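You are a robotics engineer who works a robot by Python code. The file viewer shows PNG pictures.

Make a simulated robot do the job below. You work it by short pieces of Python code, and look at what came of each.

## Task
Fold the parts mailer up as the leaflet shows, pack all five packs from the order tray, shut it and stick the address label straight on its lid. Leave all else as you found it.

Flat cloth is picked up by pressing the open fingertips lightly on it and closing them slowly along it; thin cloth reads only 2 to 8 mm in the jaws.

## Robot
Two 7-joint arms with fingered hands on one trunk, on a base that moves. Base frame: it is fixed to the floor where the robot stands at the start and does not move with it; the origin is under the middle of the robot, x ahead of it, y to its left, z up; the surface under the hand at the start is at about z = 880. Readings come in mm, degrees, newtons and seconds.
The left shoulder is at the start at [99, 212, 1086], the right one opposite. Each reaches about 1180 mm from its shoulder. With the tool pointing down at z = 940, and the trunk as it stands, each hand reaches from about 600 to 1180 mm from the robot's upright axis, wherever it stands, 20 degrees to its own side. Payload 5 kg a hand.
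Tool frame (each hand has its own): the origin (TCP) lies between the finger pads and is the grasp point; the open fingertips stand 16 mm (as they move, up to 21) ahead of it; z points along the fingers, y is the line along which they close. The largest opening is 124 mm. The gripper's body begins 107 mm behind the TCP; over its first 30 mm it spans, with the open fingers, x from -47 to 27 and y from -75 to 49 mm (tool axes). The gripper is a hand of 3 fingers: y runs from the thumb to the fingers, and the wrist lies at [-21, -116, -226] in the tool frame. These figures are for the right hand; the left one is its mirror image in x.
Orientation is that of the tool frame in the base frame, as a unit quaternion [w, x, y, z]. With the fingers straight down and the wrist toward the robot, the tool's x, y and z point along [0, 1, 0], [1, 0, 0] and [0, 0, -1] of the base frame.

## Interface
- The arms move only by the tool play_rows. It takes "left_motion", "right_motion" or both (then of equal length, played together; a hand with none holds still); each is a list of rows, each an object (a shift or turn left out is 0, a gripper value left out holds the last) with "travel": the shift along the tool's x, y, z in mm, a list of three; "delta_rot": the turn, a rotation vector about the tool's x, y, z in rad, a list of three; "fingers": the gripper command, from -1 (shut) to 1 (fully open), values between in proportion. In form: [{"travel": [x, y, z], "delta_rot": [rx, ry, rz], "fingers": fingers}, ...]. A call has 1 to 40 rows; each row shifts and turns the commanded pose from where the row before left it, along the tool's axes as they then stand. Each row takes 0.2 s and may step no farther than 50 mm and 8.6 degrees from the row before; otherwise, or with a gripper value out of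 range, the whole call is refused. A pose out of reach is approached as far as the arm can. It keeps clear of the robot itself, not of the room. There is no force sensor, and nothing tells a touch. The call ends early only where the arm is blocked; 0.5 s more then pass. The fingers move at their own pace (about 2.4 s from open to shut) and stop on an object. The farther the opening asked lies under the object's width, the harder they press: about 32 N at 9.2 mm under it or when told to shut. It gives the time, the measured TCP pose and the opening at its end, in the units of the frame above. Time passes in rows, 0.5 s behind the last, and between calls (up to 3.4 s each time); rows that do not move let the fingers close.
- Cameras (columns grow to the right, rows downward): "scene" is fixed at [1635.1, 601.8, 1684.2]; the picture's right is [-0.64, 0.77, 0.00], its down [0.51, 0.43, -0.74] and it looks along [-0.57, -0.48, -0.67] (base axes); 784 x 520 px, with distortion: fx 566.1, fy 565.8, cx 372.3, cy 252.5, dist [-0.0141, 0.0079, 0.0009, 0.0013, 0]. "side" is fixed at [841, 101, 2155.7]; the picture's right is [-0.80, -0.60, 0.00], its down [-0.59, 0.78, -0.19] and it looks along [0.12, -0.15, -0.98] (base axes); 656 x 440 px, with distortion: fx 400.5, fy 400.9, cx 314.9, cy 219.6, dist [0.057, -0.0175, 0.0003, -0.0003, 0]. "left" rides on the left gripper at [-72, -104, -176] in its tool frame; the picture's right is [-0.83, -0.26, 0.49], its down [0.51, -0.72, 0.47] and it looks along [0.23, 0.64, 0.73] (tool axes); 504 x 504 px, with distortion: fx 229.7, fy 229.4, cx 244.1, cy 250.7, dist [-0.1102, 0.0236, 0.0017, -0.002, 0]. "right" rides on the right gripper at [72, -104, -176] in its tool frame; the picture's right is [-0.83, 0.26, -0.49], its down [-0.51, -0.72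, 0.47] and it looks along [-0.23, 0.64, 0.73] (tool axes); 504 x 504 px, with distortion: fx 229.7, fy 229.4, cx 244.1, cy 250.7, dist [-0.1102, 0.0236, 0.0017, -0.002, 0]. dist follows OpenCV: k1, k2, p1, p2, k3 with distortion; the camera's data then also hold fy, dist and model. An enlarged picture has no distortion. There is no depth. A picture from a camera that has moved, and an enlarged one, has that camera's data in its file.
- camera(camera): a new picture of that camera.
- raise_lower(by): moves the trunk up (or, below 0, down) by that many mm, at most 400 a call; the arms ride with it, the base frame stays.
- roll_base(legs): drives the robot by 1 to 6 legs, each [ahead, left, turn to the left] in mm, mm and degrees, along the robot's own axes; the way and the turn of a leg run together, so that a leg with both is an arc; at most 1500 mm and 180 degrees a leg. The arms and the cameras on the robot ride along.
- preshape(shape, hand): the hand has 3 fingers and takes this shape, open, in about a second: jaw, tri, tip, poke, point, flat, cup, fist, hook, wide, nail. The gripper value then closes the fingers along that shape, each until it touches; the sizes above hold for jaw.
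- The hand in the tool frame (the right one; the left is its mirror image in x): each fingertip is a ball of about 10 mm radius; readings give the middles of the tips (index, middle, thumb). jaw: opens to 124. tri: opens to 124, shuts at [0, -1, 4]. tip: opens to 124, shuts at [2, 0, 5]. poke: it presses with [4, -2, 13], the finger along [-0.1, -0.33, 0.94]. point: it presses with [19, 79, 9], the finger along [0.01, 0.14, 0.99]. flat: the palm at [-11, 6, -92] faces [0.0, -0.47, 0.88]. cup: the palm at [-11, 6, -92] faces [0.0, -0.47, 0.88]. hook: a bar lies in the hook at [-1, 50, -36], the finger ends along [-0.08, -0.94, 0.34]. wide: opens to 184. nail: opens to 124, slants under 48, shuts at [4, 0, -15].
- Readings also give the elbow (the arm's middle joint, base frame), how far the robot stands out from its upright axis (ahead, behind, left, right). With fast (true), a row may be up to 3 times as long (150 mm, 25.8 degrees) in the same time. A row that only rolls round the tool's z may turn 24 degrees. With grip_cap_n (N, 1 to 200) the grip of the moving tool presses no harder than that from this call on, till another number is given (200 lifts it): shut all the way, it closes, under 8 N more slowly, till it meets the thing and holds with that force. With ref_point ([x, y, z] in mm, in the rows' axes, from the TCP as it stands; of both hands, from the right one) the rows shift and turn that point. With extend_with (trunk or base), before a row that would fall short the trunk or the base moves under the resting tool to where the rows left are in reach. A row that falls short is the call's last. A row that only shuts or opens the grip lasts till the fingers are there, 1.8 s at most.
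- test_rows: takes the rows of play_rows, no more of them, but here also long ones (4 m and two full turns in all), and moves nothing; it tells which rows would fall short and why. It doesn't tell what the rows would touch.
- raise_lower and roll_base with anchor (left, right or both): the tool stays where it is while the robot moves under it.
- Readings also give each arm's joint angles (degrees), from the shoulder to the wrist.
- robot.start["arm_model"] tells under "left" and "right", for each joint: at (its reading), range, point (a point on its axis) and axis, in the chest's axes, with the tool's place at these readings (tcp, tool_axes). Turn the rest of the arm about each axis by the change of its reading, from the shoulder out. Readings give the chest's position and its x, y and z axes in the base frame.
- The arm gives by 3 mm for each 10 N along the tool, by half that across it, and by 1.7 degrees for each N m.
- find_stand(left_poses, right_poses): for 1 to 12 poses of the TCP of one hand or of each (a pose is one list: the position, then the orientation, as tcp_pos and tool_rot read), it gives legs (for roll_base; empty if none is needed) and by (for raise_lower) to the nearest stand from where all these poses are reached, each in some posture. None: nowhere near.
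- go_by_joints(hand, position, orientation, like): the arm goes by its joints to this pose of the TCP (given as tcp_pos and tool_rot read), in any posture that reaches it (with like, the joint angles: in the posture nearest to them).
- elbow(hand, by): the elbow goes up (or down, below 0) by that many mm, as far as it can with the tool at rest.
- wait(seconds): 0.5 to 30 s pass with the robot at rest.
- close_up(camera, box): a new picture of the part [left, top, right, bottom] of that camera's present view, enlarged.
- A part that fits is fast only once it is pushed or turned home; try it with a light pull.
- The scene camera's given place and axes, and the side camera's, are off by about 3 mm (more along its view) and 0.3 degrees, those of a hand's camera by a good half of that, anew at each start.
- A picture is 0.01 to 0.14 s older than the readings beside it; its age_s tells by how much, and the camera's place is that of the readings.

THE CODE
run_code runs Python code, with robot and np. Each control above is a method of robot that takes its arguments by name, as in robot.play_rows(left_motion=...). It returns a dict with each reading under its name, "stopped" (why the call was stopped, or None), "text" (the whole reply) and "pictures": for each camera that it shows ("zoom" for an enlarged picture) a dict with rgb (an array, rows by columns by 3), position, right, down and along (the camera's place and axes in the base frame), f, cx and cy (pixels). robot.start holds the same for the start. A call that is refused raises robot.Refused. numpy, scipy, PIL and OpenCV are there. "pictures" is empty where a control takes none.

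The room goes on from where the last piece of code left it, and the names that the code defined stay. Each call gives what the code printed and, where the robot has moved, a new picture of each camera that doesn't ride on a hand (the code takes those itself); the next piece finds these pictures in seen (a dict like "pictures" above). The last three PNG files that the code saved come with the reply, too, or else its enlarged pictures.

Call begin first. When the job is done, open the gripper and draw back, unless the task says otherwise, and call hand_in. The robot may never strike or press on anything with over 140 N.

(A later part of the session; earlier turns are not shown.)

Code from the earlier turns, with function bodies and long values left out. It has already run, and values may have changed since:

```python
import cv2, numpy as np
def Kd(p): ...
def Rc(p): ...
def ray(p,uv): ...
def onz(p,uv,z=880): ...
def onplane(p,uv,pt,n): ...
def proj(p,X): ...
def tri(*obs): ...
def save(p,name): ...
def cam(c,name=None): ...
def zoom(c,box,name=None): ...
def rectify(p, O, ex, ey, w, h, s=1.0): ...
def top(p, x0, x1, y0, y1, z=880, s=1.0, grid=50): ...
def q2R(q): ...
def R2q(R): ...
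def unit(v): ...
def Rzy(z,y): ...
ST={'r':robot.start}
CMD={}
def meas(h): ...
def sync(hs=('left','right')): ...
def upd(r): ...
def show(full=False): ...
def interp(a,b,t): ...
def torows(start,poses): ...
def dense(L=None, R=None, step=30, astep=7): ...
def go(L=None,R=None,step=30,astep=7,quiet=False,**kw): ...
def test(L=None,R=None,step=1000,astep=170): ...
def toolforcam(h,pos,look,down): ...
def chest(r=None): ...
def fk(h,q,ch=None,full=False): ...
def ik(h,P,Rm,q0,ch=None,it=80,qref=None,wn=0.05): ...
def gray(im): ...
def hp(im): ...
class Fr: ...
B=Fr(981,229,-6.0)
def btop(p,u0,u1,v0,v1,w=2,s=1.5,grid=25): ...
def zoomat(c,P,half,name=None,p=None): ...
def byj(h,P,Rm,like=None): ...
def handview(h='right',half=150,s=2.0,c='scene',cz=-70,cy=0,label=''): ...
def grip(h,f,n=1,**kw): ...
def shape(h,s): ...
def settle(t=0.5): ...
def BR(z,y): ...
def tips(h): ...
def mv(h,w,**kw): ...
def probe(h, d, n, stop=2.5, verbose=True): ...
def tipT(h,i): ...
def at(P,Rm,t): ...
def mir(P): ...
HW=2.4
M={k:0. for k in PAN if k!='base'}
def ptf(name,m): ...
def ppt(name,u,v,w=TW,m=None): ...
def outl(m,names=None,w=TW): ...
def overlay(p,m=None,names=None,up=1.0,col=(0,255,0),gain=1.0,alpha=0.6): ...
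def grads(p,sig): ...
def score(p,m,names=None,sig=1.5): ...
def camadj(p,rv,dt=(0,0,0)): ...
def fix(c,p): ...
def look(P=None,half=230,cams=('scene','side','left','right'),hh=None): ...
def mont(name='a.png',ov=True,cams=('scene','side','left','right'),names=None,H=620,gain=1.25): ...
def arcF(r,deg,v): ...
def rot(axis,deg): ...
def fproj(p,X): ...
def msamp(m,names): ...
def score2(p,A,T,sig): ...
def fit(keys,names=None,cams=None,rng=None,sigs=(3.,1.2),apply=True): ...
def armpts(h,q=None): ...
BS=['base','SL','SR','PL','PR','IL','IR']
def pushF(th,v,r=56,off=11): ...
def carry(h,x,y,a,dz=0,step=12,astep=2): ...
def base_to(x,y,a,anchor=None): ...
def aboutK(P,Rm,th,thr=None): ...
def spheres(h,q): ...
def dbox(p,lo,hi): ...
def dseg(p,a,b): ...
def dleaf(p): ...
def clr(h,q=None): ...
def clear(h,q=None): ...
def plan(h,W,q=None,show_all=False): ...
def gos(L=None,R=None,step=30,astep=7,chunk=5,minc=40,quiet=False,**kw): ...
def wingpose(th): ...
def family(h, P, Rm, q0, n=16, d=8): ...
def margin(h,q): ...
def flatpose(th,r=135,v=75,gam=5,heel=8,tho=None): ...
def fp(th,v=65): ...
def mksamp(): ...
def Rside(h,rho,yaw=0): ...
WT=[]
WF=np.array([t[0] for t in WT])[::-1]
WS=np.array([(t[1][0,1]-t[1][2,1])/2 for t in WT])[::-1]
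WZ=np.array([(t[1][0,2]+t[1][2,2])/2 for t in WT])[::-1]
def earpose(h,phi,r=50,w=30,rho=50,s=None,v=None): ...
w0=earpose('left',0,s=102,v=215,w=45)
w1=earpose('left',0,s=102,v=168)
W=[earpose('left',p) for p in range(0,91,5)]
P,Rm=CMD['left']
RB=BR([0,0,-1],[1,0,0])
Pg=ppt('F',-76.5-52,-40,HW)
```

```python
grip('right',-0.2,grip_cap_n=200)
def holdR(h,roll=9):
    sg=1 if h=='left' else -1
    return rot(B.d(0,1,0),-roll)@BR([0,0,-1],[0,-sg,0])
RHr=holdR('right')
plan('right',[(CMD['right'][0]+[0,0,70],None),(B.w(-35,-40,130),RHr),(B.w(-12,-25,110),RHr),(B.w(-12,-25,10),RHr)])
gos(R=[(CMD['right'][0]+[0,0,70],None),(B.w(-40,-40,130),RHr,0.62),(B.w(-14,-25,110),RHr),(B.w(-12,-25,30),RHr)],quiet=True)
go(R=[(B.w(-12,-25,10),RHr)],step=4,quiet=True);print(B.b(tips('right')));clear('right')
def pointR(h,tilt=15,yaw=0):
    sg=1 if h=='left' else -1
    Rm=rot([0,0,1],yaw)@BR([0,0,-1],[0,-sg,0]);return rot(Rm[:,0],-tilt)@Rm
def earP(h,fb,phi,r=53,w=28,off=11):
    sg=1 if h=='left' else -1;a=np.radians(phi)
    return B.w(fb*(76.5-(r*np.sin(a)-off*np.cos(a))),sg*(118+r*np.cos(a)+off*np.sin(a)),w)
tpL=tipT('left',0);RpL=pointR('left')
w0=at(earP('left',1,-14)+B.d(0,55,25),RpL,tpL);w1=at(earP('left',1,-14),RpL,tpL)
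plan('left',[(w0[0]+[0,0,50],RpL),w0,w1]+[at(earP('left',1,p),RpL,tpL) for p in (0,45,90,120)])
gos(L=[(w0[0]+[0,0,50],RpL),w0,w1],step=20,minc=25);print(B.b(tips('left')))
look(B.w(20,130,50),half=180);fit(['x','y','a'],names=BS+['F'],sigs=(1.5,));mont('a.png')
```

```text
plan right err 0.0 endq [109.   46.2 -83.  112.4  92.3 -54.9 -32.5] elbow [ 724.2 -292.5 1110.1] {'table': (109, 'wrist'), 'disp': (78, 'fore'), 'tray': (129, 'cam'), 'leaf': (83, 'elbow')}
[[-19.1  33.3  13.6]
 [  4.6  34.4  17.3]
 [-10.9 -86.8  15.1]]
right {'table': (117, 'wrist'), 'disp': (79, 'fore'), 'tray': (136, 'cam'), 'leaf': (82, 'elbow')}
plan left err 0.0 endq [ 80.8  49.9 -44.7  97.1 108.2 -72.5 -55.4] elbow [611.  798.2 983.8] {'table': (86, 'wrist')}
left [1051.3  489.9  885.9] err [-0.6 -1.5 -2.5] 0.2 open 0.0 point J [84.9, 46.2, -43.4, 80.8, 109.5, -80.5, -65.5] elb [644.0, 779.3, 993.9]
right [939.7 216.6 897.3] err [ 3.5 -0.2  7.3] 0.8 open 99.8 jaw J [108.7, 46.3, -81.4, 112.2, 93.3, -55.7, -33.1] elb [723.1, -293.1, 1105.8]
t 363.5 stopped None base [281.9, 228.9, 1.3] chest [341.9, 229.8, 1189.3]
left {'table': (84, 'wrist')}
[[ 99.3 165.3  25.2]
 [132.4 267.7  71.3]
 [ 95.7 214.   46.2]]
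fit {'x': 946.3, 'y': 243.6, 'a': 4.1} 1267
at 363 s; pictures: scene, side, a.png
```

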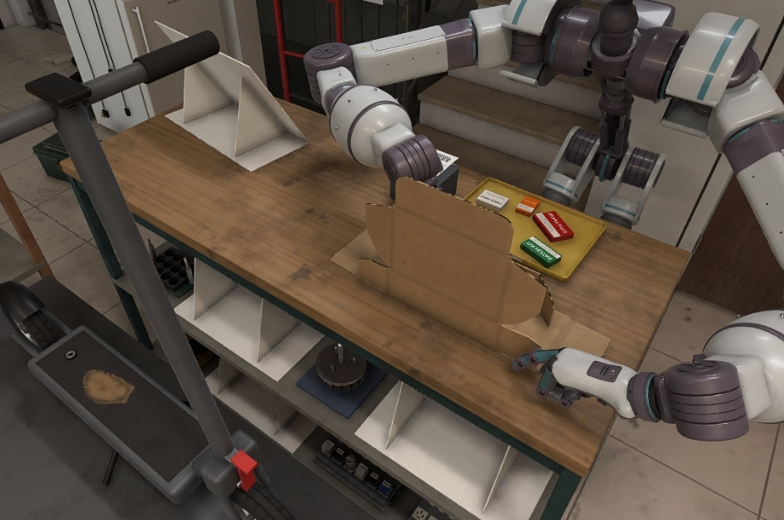

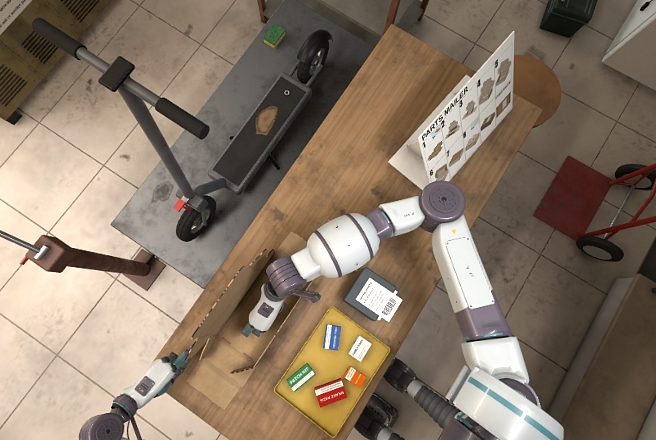

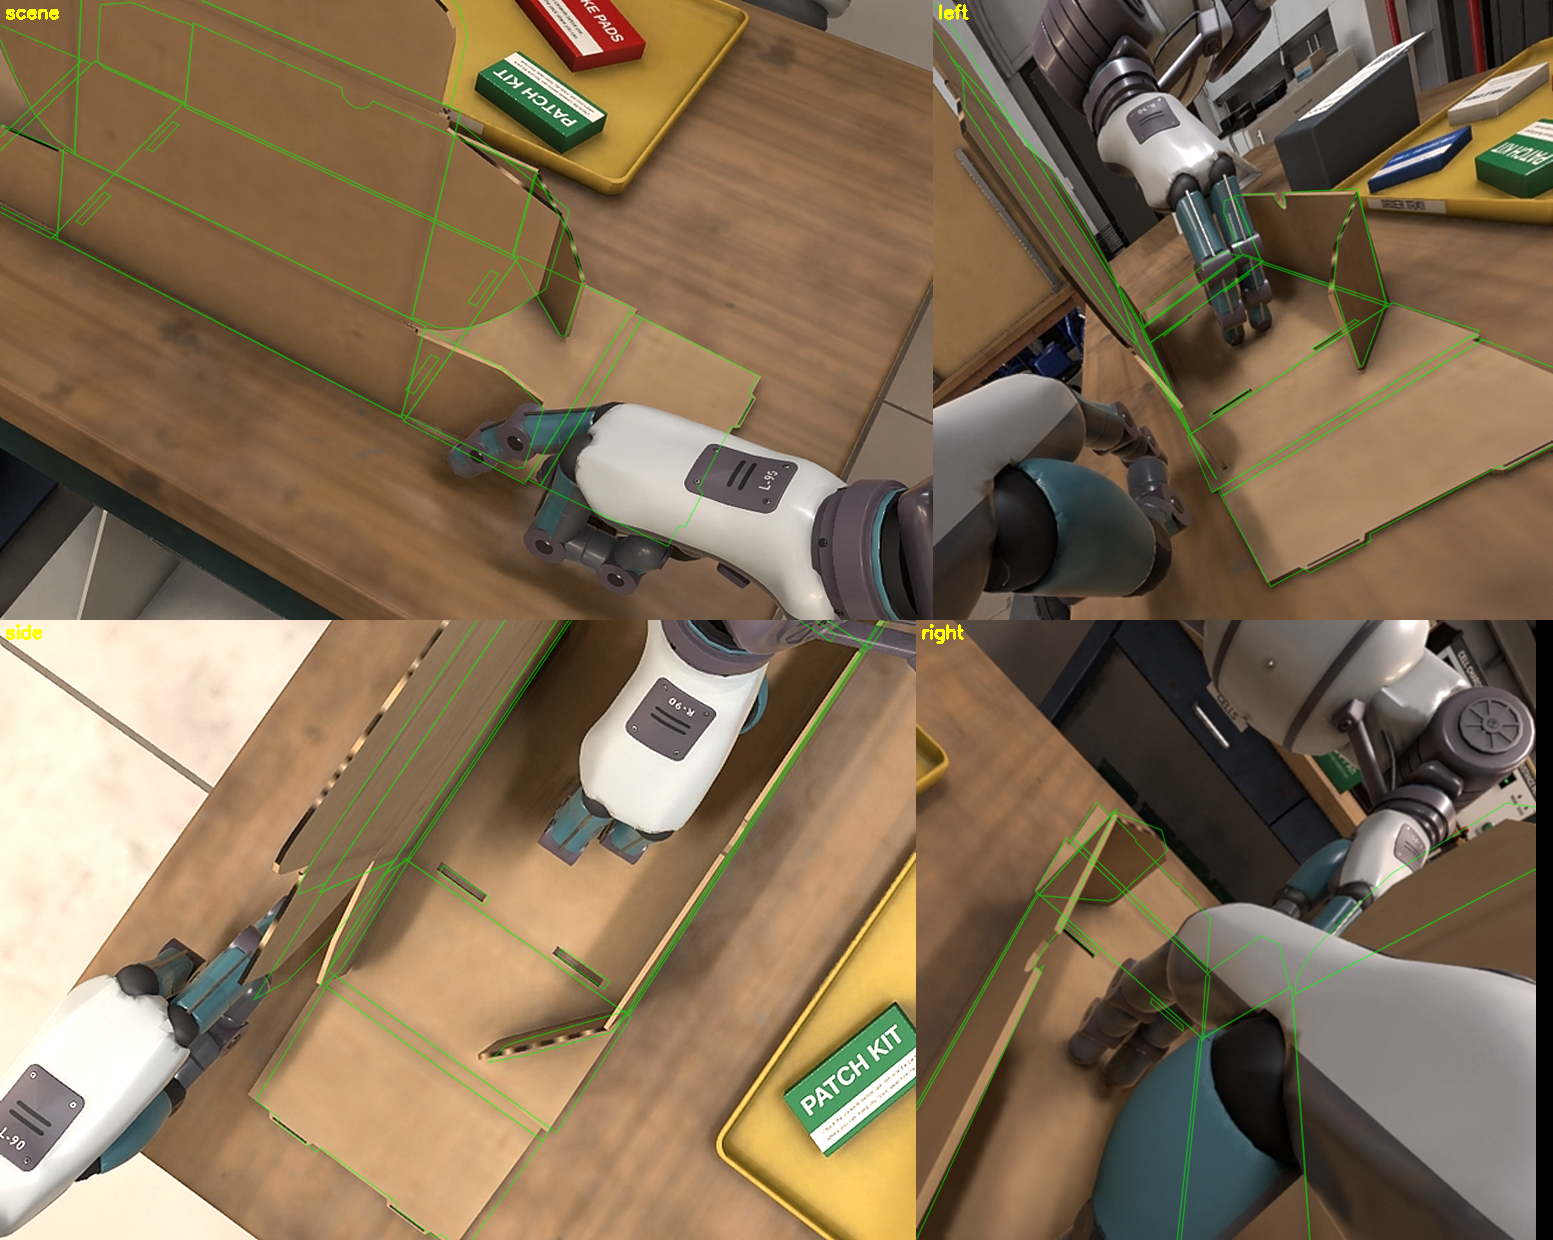

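```python
M.update(a=3.4,x=946.8,y=242.5);B.set(M['x'],M['y'],M['a'])
go(L=[at(earP('left',1,p),RpL,tpL) for p in range(-8,61,6)],step=7,quiet=True);print(B.b(tips('left'))[0],B.b(earP('left',1,58)),ST['r']['left_fingertips'][0])
look(B.w(20,130,50),half=180);fit(['x','y','a'],names=BS+['F'],sigs=(1.5,),apply=False);fit(['K'],names=['K','lid','wL','flap'],rng={'K':(80,115)});fit(['eKL'],names=['eKL'],rng={'eKL':(10,80)});mont('a.png')
```

```text
[ 38.5 154.6  28.5] [ 37.4 155.4  28. ] [-19.2, 76.9, -0.4]
fit {'x': 947.5, 'y': 243.1, 'a': 4.2} 1259
fit {'K': 92.4} 693
fit {'eKL': 57.2} 125
at 366 s; pictures: scene, side, a.png
```

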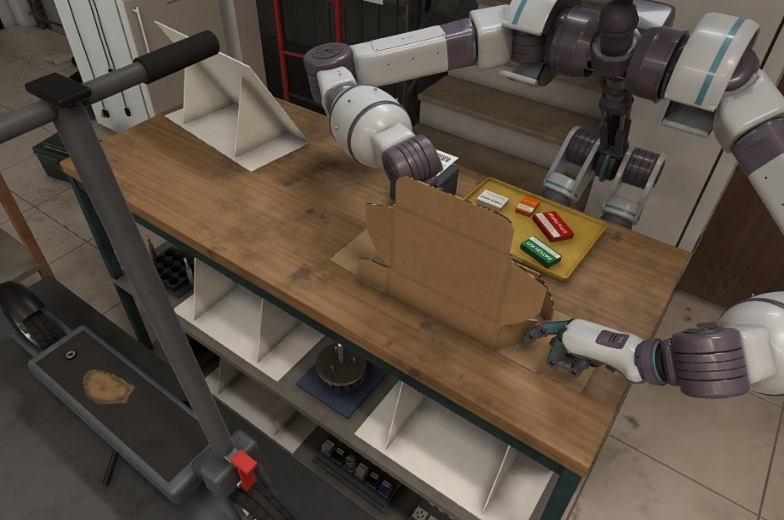

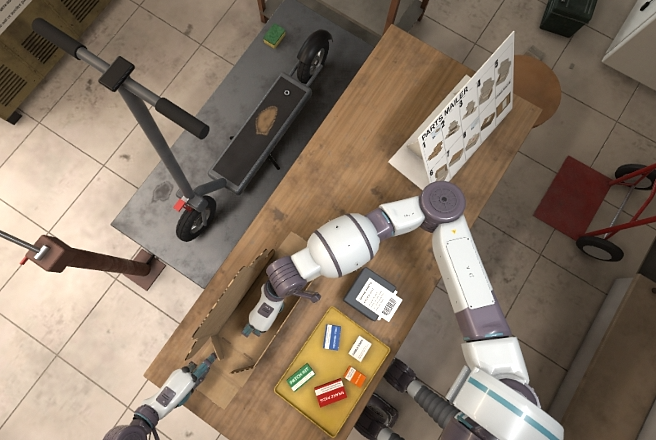

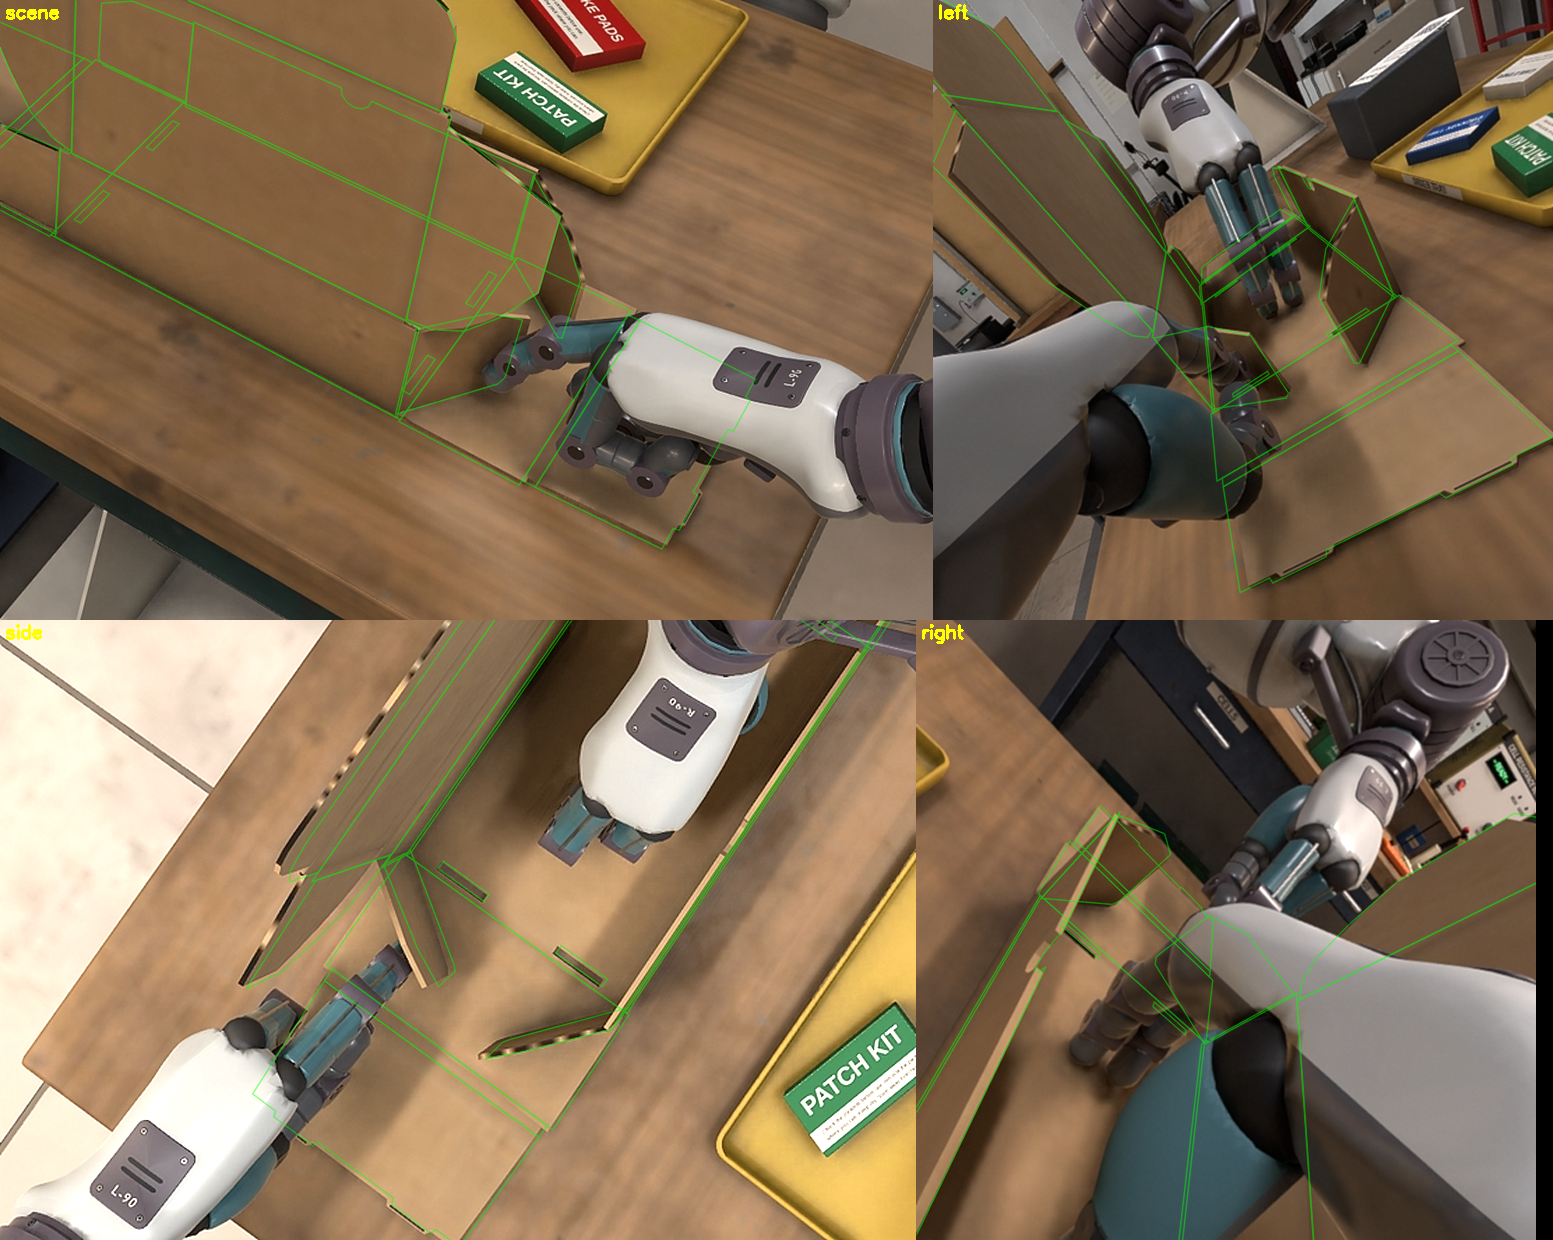

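```python
def earW(h,fb,phi,tp,**k):
    sg=1 if h=='left' else -1
    yaw=sg*(np.interp(phi,[55,105],[0,13]) if fb>0 else 0)
    return at(earP(h,fb,phi,**k),pointR(h,yaw=yaw),tp)
go(L=[earW('left',1,p,tpL) for p in range(64,129,6)],step=7,quiet=True);print(B.b(tips('left'))[0],B.b(earP('left',1,124)))
look(B.w(20,110,50),half=180);fit(['eKL'],names=['eKL'],rng={'eKL':(90,140)});mont('a.png')
go(L=[earW('left',1,p,tpL) for p in (110,95,80,65)]+[at(B.w(25,205,40),RpL,tpL)],step=12,quiet=True);settle()
look(B.w(20,110,50),half=180);fit(['eKL'],names=['eKL'],rng={'eKL':(50,110)})
go(L=[at(B.w(-45,205,35),RpL,tpL),earW('left',-1,22,tpL)],step=15,quiet=True)
go(L=[earW('left',-1,p,tpL) for p in range(28,125,6)],step=7,quiet=True);print(B.b(tips('left'))[0],B.b(earP('left',-1,124)))
look(B.w(-20,110,50),half=180);fit(['eFL'],names=['eFL'],rng={'eFL':(90,140)});mont('b.png')
go(L=[earW('left',-1,p,tpL) for p in (110,95,80,65)]+[at(B.w(-20,215,60),RpL,tpL)],step=12,quiet=True);settle()
look(B.w(0,110,50),half=180);fit(['eFL'],names=['eFL'],rng={'eFL':(50,110)});fit(['eKL'],names=['eKL'],rng={'eKL':(50,110)});mont('c.png')
```

```text
[26.1 98.6 29.2] [26.4 97.5 28. ]
fit {'eKL': 124.2} 105
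fit {'eKL': 81.8} 137
[-28.   97.2  26.8] [-26.4  97.5  28. ]
fit {'eFL': 126.8} 123
fit {'eFL': 85.1} 142
fit {'eKL': 81.3} 103
at 383 s; pictures: scene, side, a.png, b.png, c.png
```

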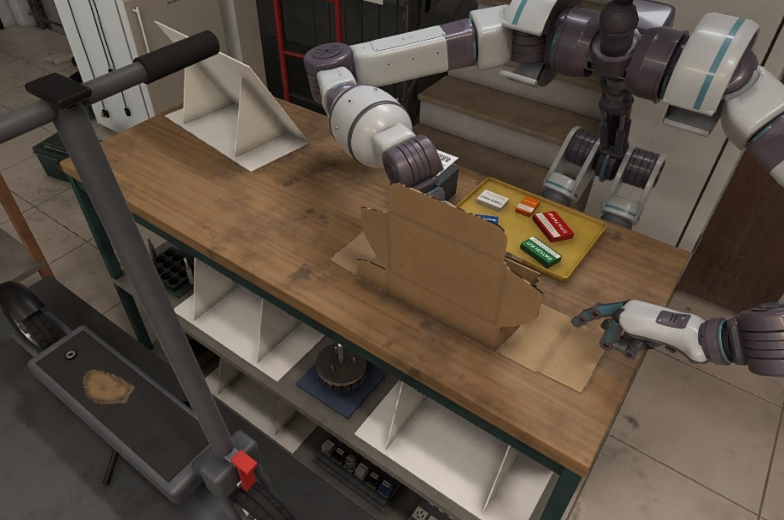

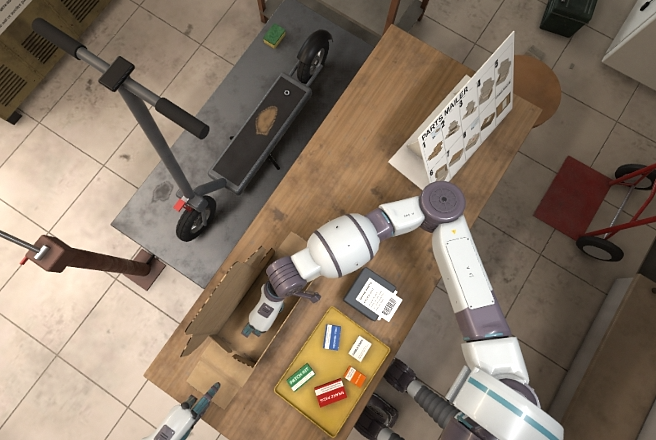

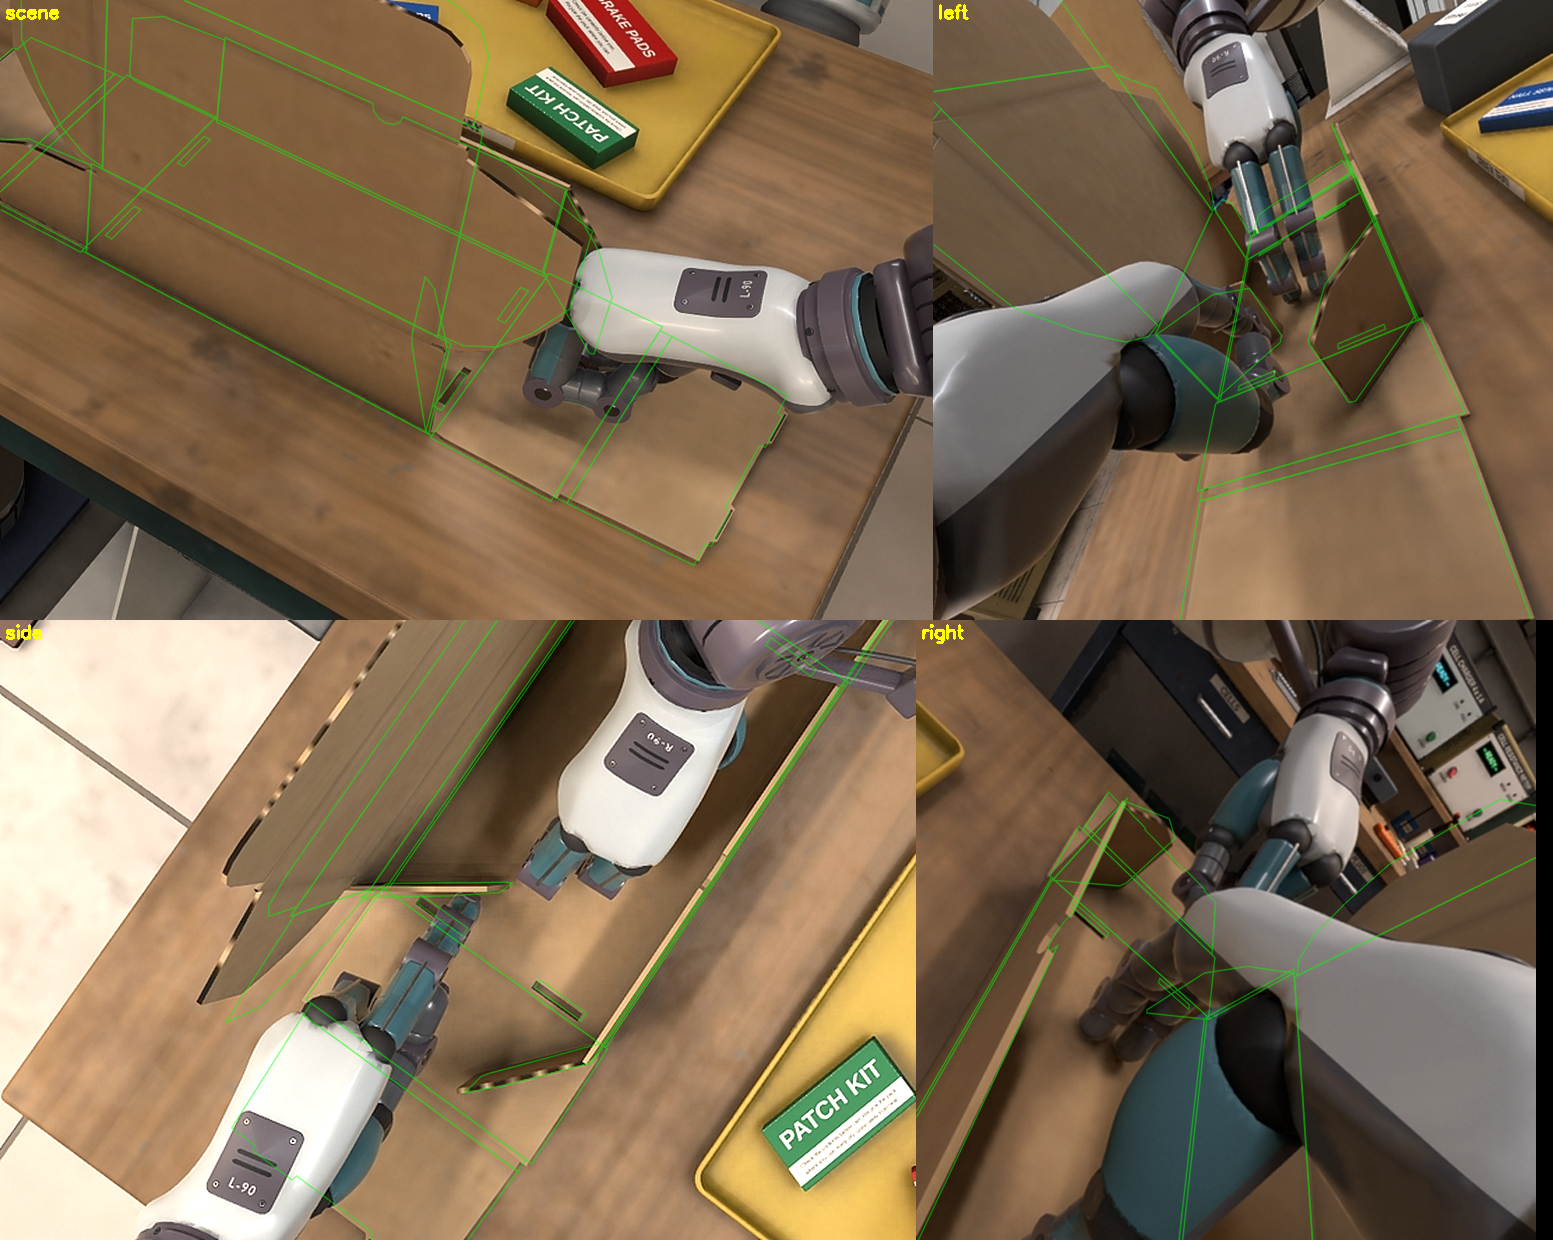

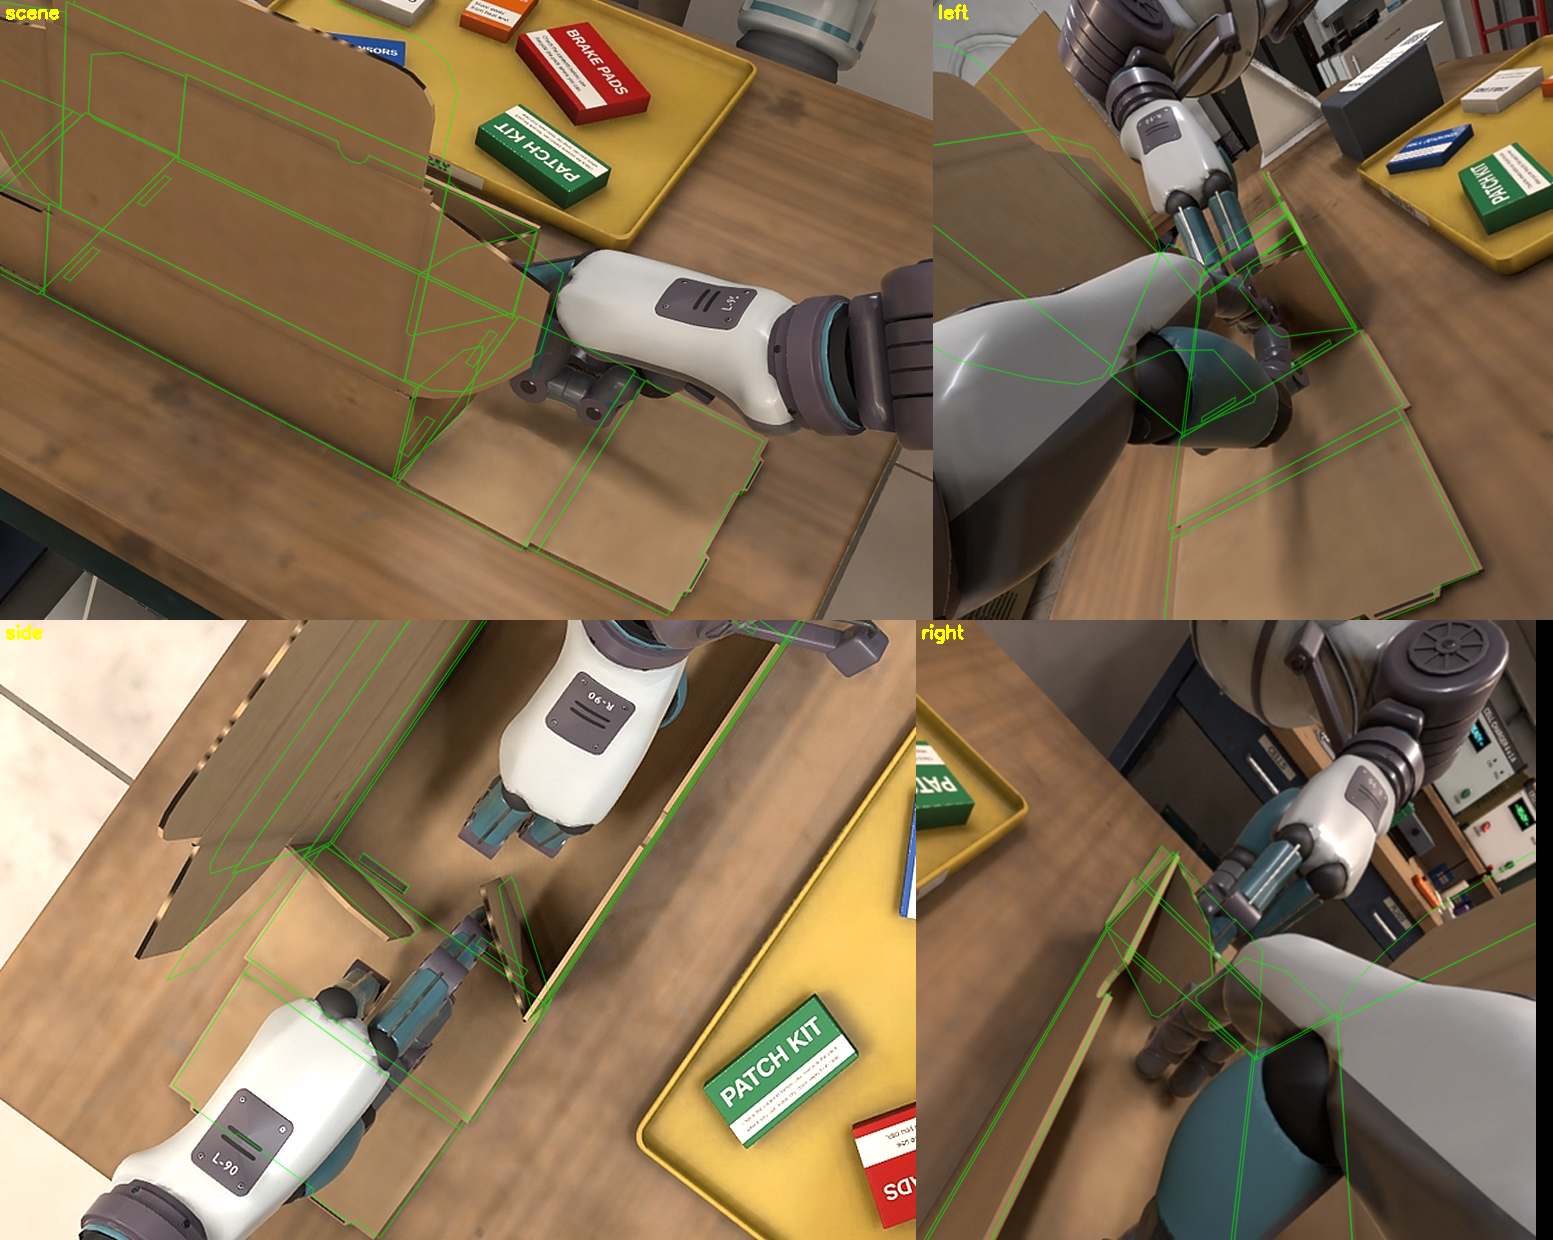

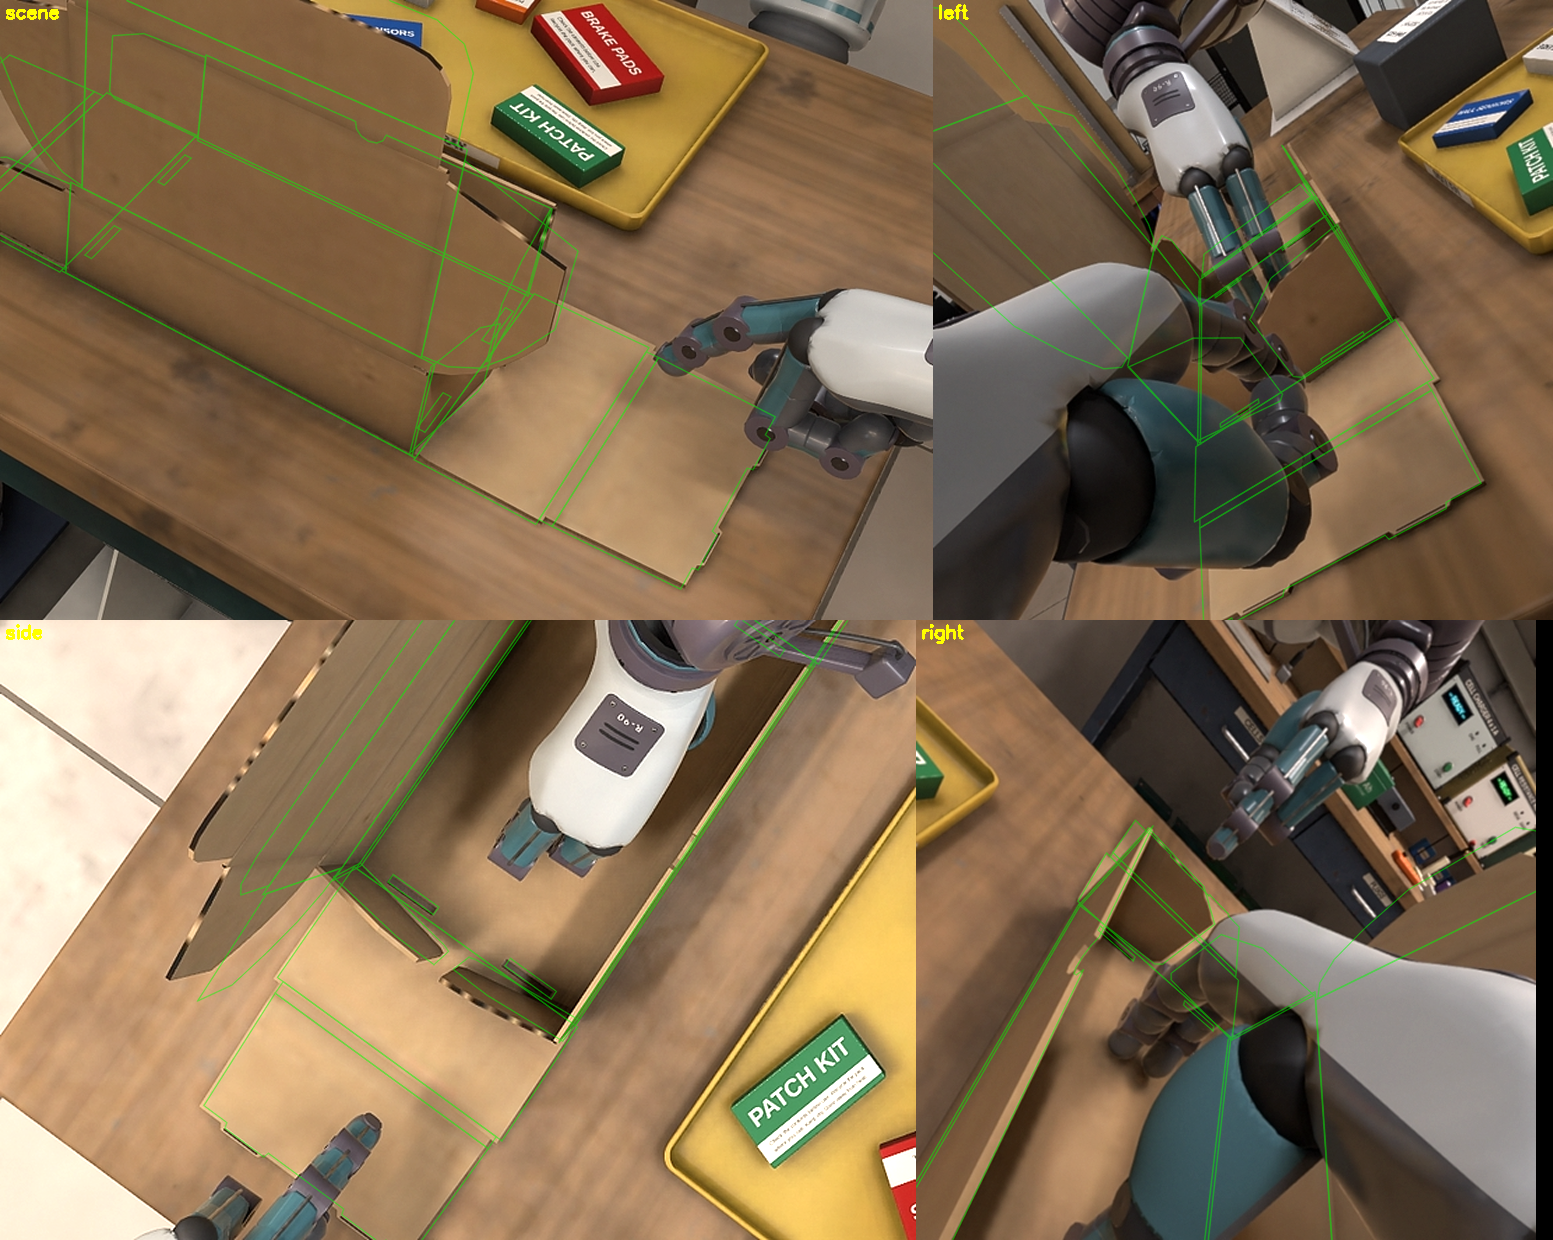

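```python
RHl=holdR('left')
go(R=[(CMD['right'][0]+[0,0,25],None),(B.w(-25,-30,125),None)],L=[(CMD['left'][0]+[0,0,40],None),(B.w(-20,270,140),RHl)],step=20,quiet=True)
RpR=pointR('right')
gos(R=[(B.w(-10,-260,140),RpR)],quiet=True)
shape('left','jaw');shape('right','point')
gos(L=[(B.w(-18,25,130),RHl,0.62),(B.w(-12,25,30),RHl)],quiet=True)
look(B.w(0,0,60),half=260);fit(['x','y','a'],names=BS+['F'],sigs=(1.5,));fit(['K'],names=['K','eKR','lid','flap','wR','wL'],rng={'K':(75,110)});print(B.b(tips('left')))
go(L=[(B.w(-12,25,10),RHl)],step=4,quiet=True);print(B.b(tips('left')))
tpR=tipT('right',0);print(tpR)
w0=at(earP('right',1,-18)+B.d(0,-55,25),RpR,tpR);w1=at(earP('right',1,-18),RpR,tpR)
plan('right',[(w0[0]+[0,0,50],RpR),w0,w1]+[earW('right',1,p,tpR) for p in (0,45,90,120)]+[at(B.w(25,-205,40),RpR,tpR),at(B.w(-100,-205,35),RpR,tpR)]+[earW('right',-1,p,tpR) for p in (-14,45,90,120)])
mont()
```

```text
fit {'x': 946.8, 'y': 242.2, 'a': 3.4} 1615
fit {'K': 87.9} 1061
[[-19.8 -37.1  22.9]
 [  4.8 -36.8  27.8]
 [-10.9  83.6  26.9]]
[[-19.  -35.8  12.5]
 [  4.  -35.6  16.4]
 [-10.   85.5  14.3]]
[17.8 77.1 -0.8]
plan right err 0.0 endq [ 97.8  59.7 -71.6 101.9 123.1 -60.9 -63.8] elbow [ 628.  -369.5 1080.4] {'table': (84, 'wrist'), 'disp': (84, 'cam'), 'leaf': (18, 'fore')}
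at 396 s; pictures: scene, side, a.png
```

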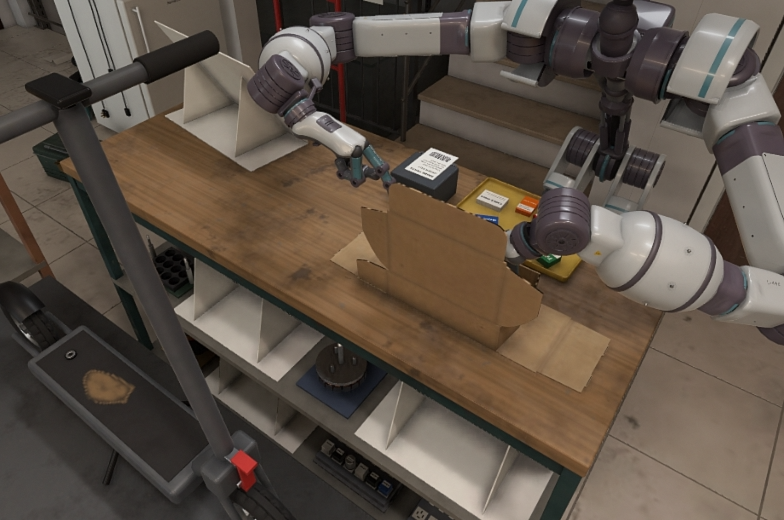

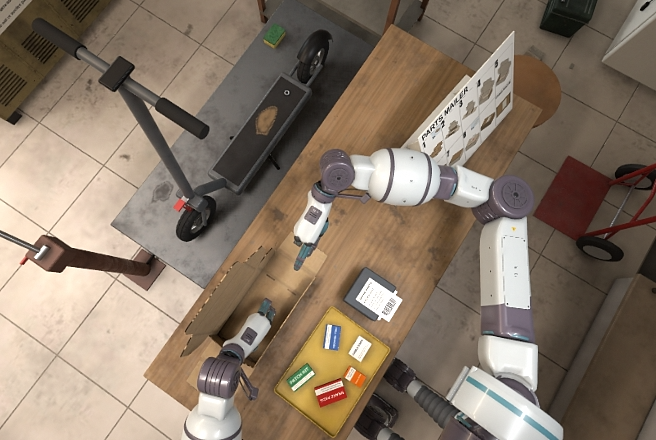

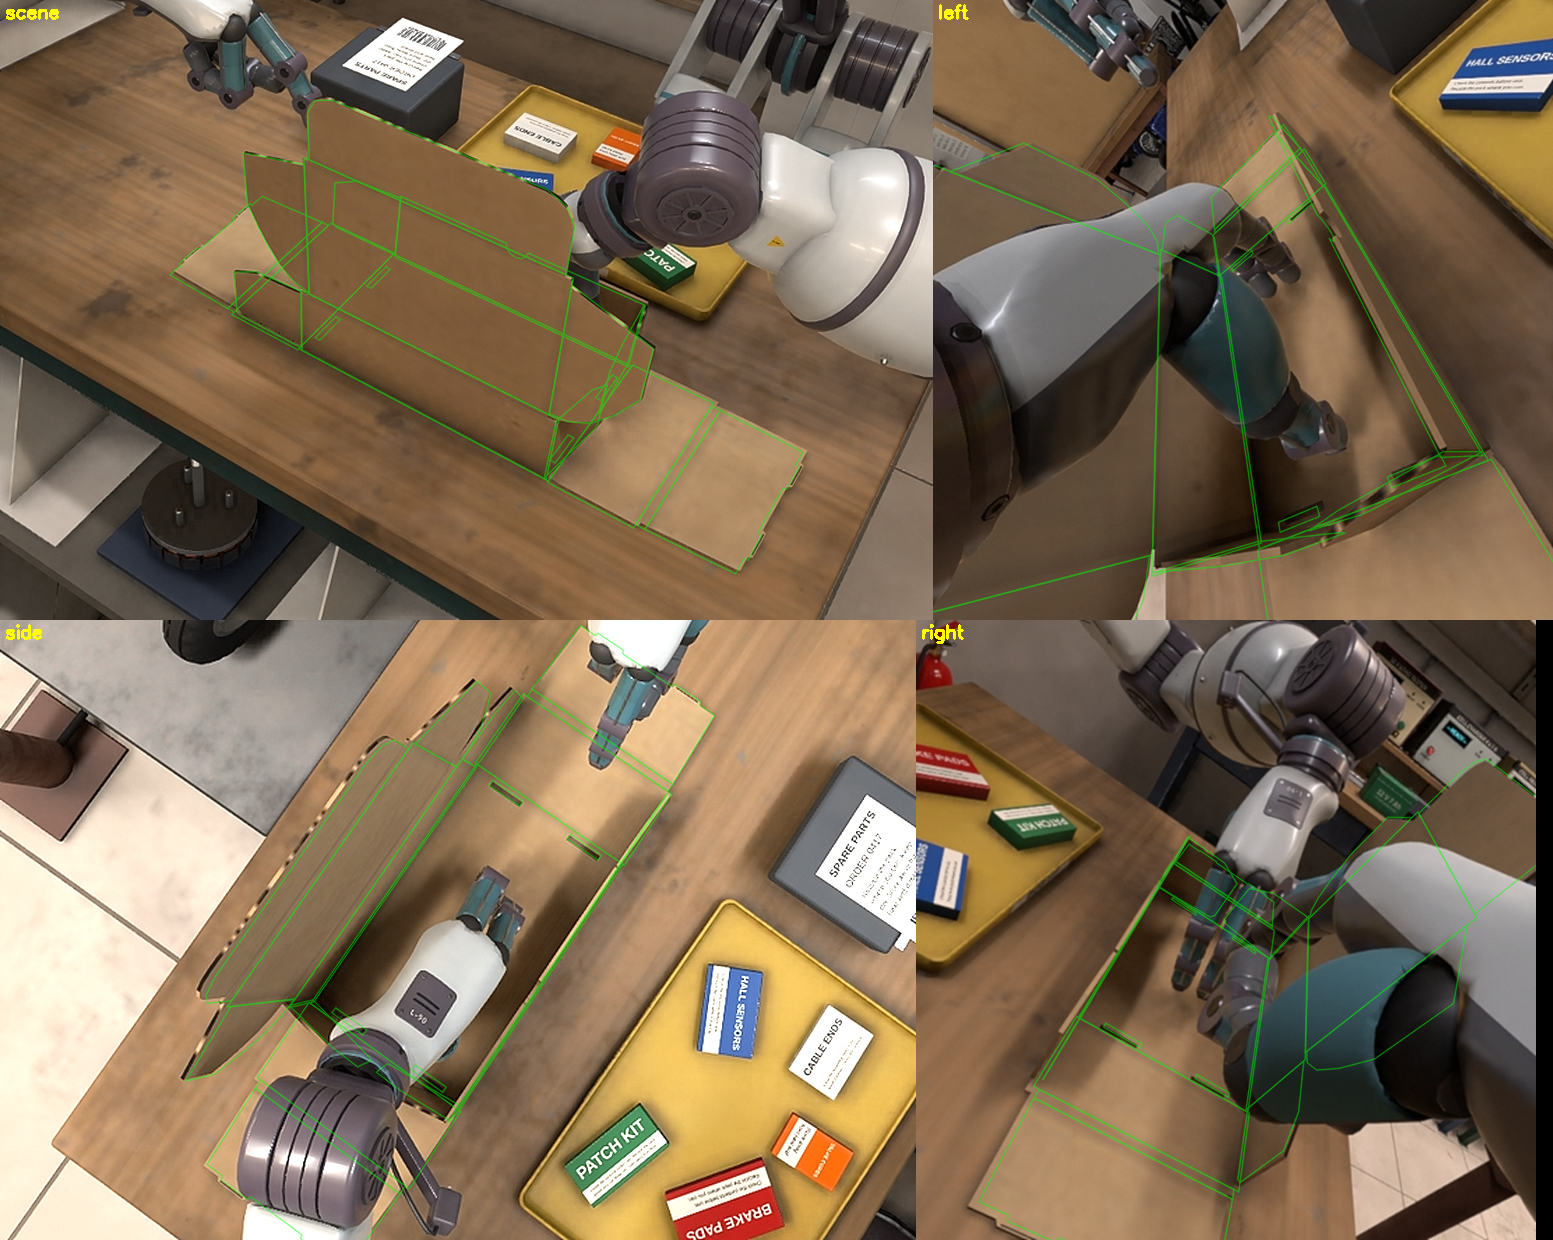

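```python
clear('right')
r=upd(robot.elbow(hand='right',by=70));show();clear('right')
def earW(h,fb,phi,tp,tilt=15,**k):
    sg=1 if h=='left' else -1
    yaw=sg*(np.interp(phi,[55,105],[0,13]) if fb>0 else 0)
    return at(earP(h,fb,phi,**k),pointR(h,tilt,yaw=yaw),tp)
for tilt in (8,3):
    RpR=pointR('right',tilt)
    w0=at(earP('right',1,-18)+B.d(0,-42,15),RpR,tpR);w1=at(earP('right',1,-18),RpR,tpR)
    plan('right',[(w0[0]+[0,0,80],RpR),w0,w1]+[earW('right',1,p,tpR,tilt) for p in (0,45,90,120)]+[at(B.w(25,-203,40),RpR,tpR),at(B.w(-100,-205,35),RpR,tpR)]+[earW('right',-1,p,tpR,tilt) for p in (-14,45,90,120)])
```

```text
right {'leaf': (47, 'fore')}
left [933.6 266.  899.3] err [ 0.3 -0.4  9.3] 0.6 open 95.1 jaw J [88.3, 40.0, -55.6, 113.9, 79.6, -72.1, -27.9] elb [682.1, 733.0, 983.3]
right [ 954.3  -14.7 1021.1] err [2.1 2.9 1.1] 0.5 open 119.0 point J [130.4, 66.4, -98.1, 98.9, 141.5, -66.5, -70.7] elb [601.0, -400.3, 1209.4]
t 397.8 stopped None base [281.9, 229.0, 1.4] chest [344.6, 230.6, 1189.7]
right {'leaf': (55, 'fore')}
plan right err 0.0 endq [ 125.2   59.1 -104.4  103.7  130.3  -52.7  -65.3] elbow [ 652.7 -366.  1189.6] {'table': (104, 'wrist'), 'disp': (92, 'cam'), 'leaf': (38, 'fore')}
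plan right err 0.0 endq [ 128.2   57.7 -105.9  104.7  125.5  -54.2  -59.8] elbow [ 660.6 -359.3 1203.8] {'table': (117, 'wrist'), 'disp': (100, 'cam'), 'leaf': (51, 'fore')}
at 398 s; pictures: scene, side
```

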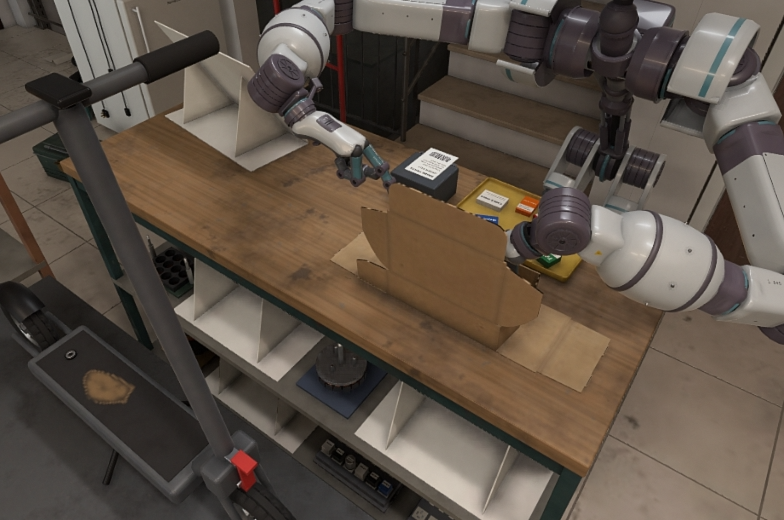

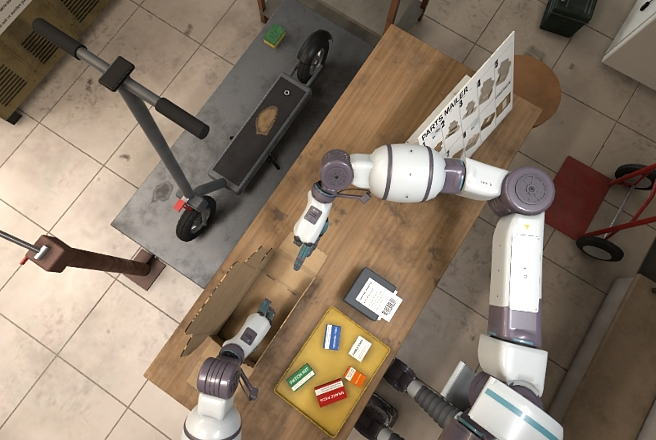

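```python
TL=5;RpR=pointR('right',TL)
w1=at(earP('right',1,-18),RpR,tpR)
gos(R=[at(B.w(-10,-212,110),RpR,tpR),at(B.w(104,-212,70),RpR,tpR),at(B.w(104,-205,35),RpR,tpR),w1],step=20,minc=25,chunk=4);print(B.b(tips('right'))[0])
go(R=[earW('right',1,p,tpR,TL) for p in range(-8,61,6)],step=7,quiet=True)
look(B.w(20,-130,50),half=180);fit(['eKR'],names=['eKR'],rng={'eKR':(10,80)});mont('a.png')
if M['eKR']>40:
    go(R=[earW('right',1,p,tpR,TL) for p in range(64,129,6)],step=7,quiet=True)
    look(B.w(20,-110,50),half=180);fit(['eKR'],names=['eKR'],rng={'eKR':(90,140)});mont('b.png')
    go(R=[earW('right',1,p,tpR,TL) for p in (110,95,80,65)]+[at(B.w(25,-200,40),RpR,tpR)],step=12,quiet=True);settle()
    look(B.w(20,-110,50),half=180);fit(['eKR'],names=['eKR'],rng={'eKR':(50,110)});mont('c.png');clear('right')
```

```text
left [933.5 266.5 898.5] err [0.2 0.1 8.5] 0.9 open 97.7 jaw J [88.6, 40.0, -55.4, 114.1, 79.9, -72.2, -27.9] elb [683.9, 736.9, 981.5]
right [1084.6    7.7  898.9] err [ 2.8 -0.2 -1.6] 0.2 open 119.0 point J [123.9, 48.9, -101.6, 77.4, 134.8, -65.7, -76.2] elb [715.7, -309.2, 1182.2]
t 403.6 stopped None base [281.9, 229.0, 1.3] chest [344.3, 230.9, 1185.3]
right {'table': (111, 'wrist'), 'leaf': (84, 'fore')}
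[ 104.3 -165.3   24.9]
fit {'eKR': 60.5} 121
fit {'eKR': 133.2} 96
fit {'eKR': 82.1} 109
right {'table': (122, 'wrist'), 'leaf': (46, 'fore')}
at 413 s; pictures: scene, side, a.png, b.png, c.png
```

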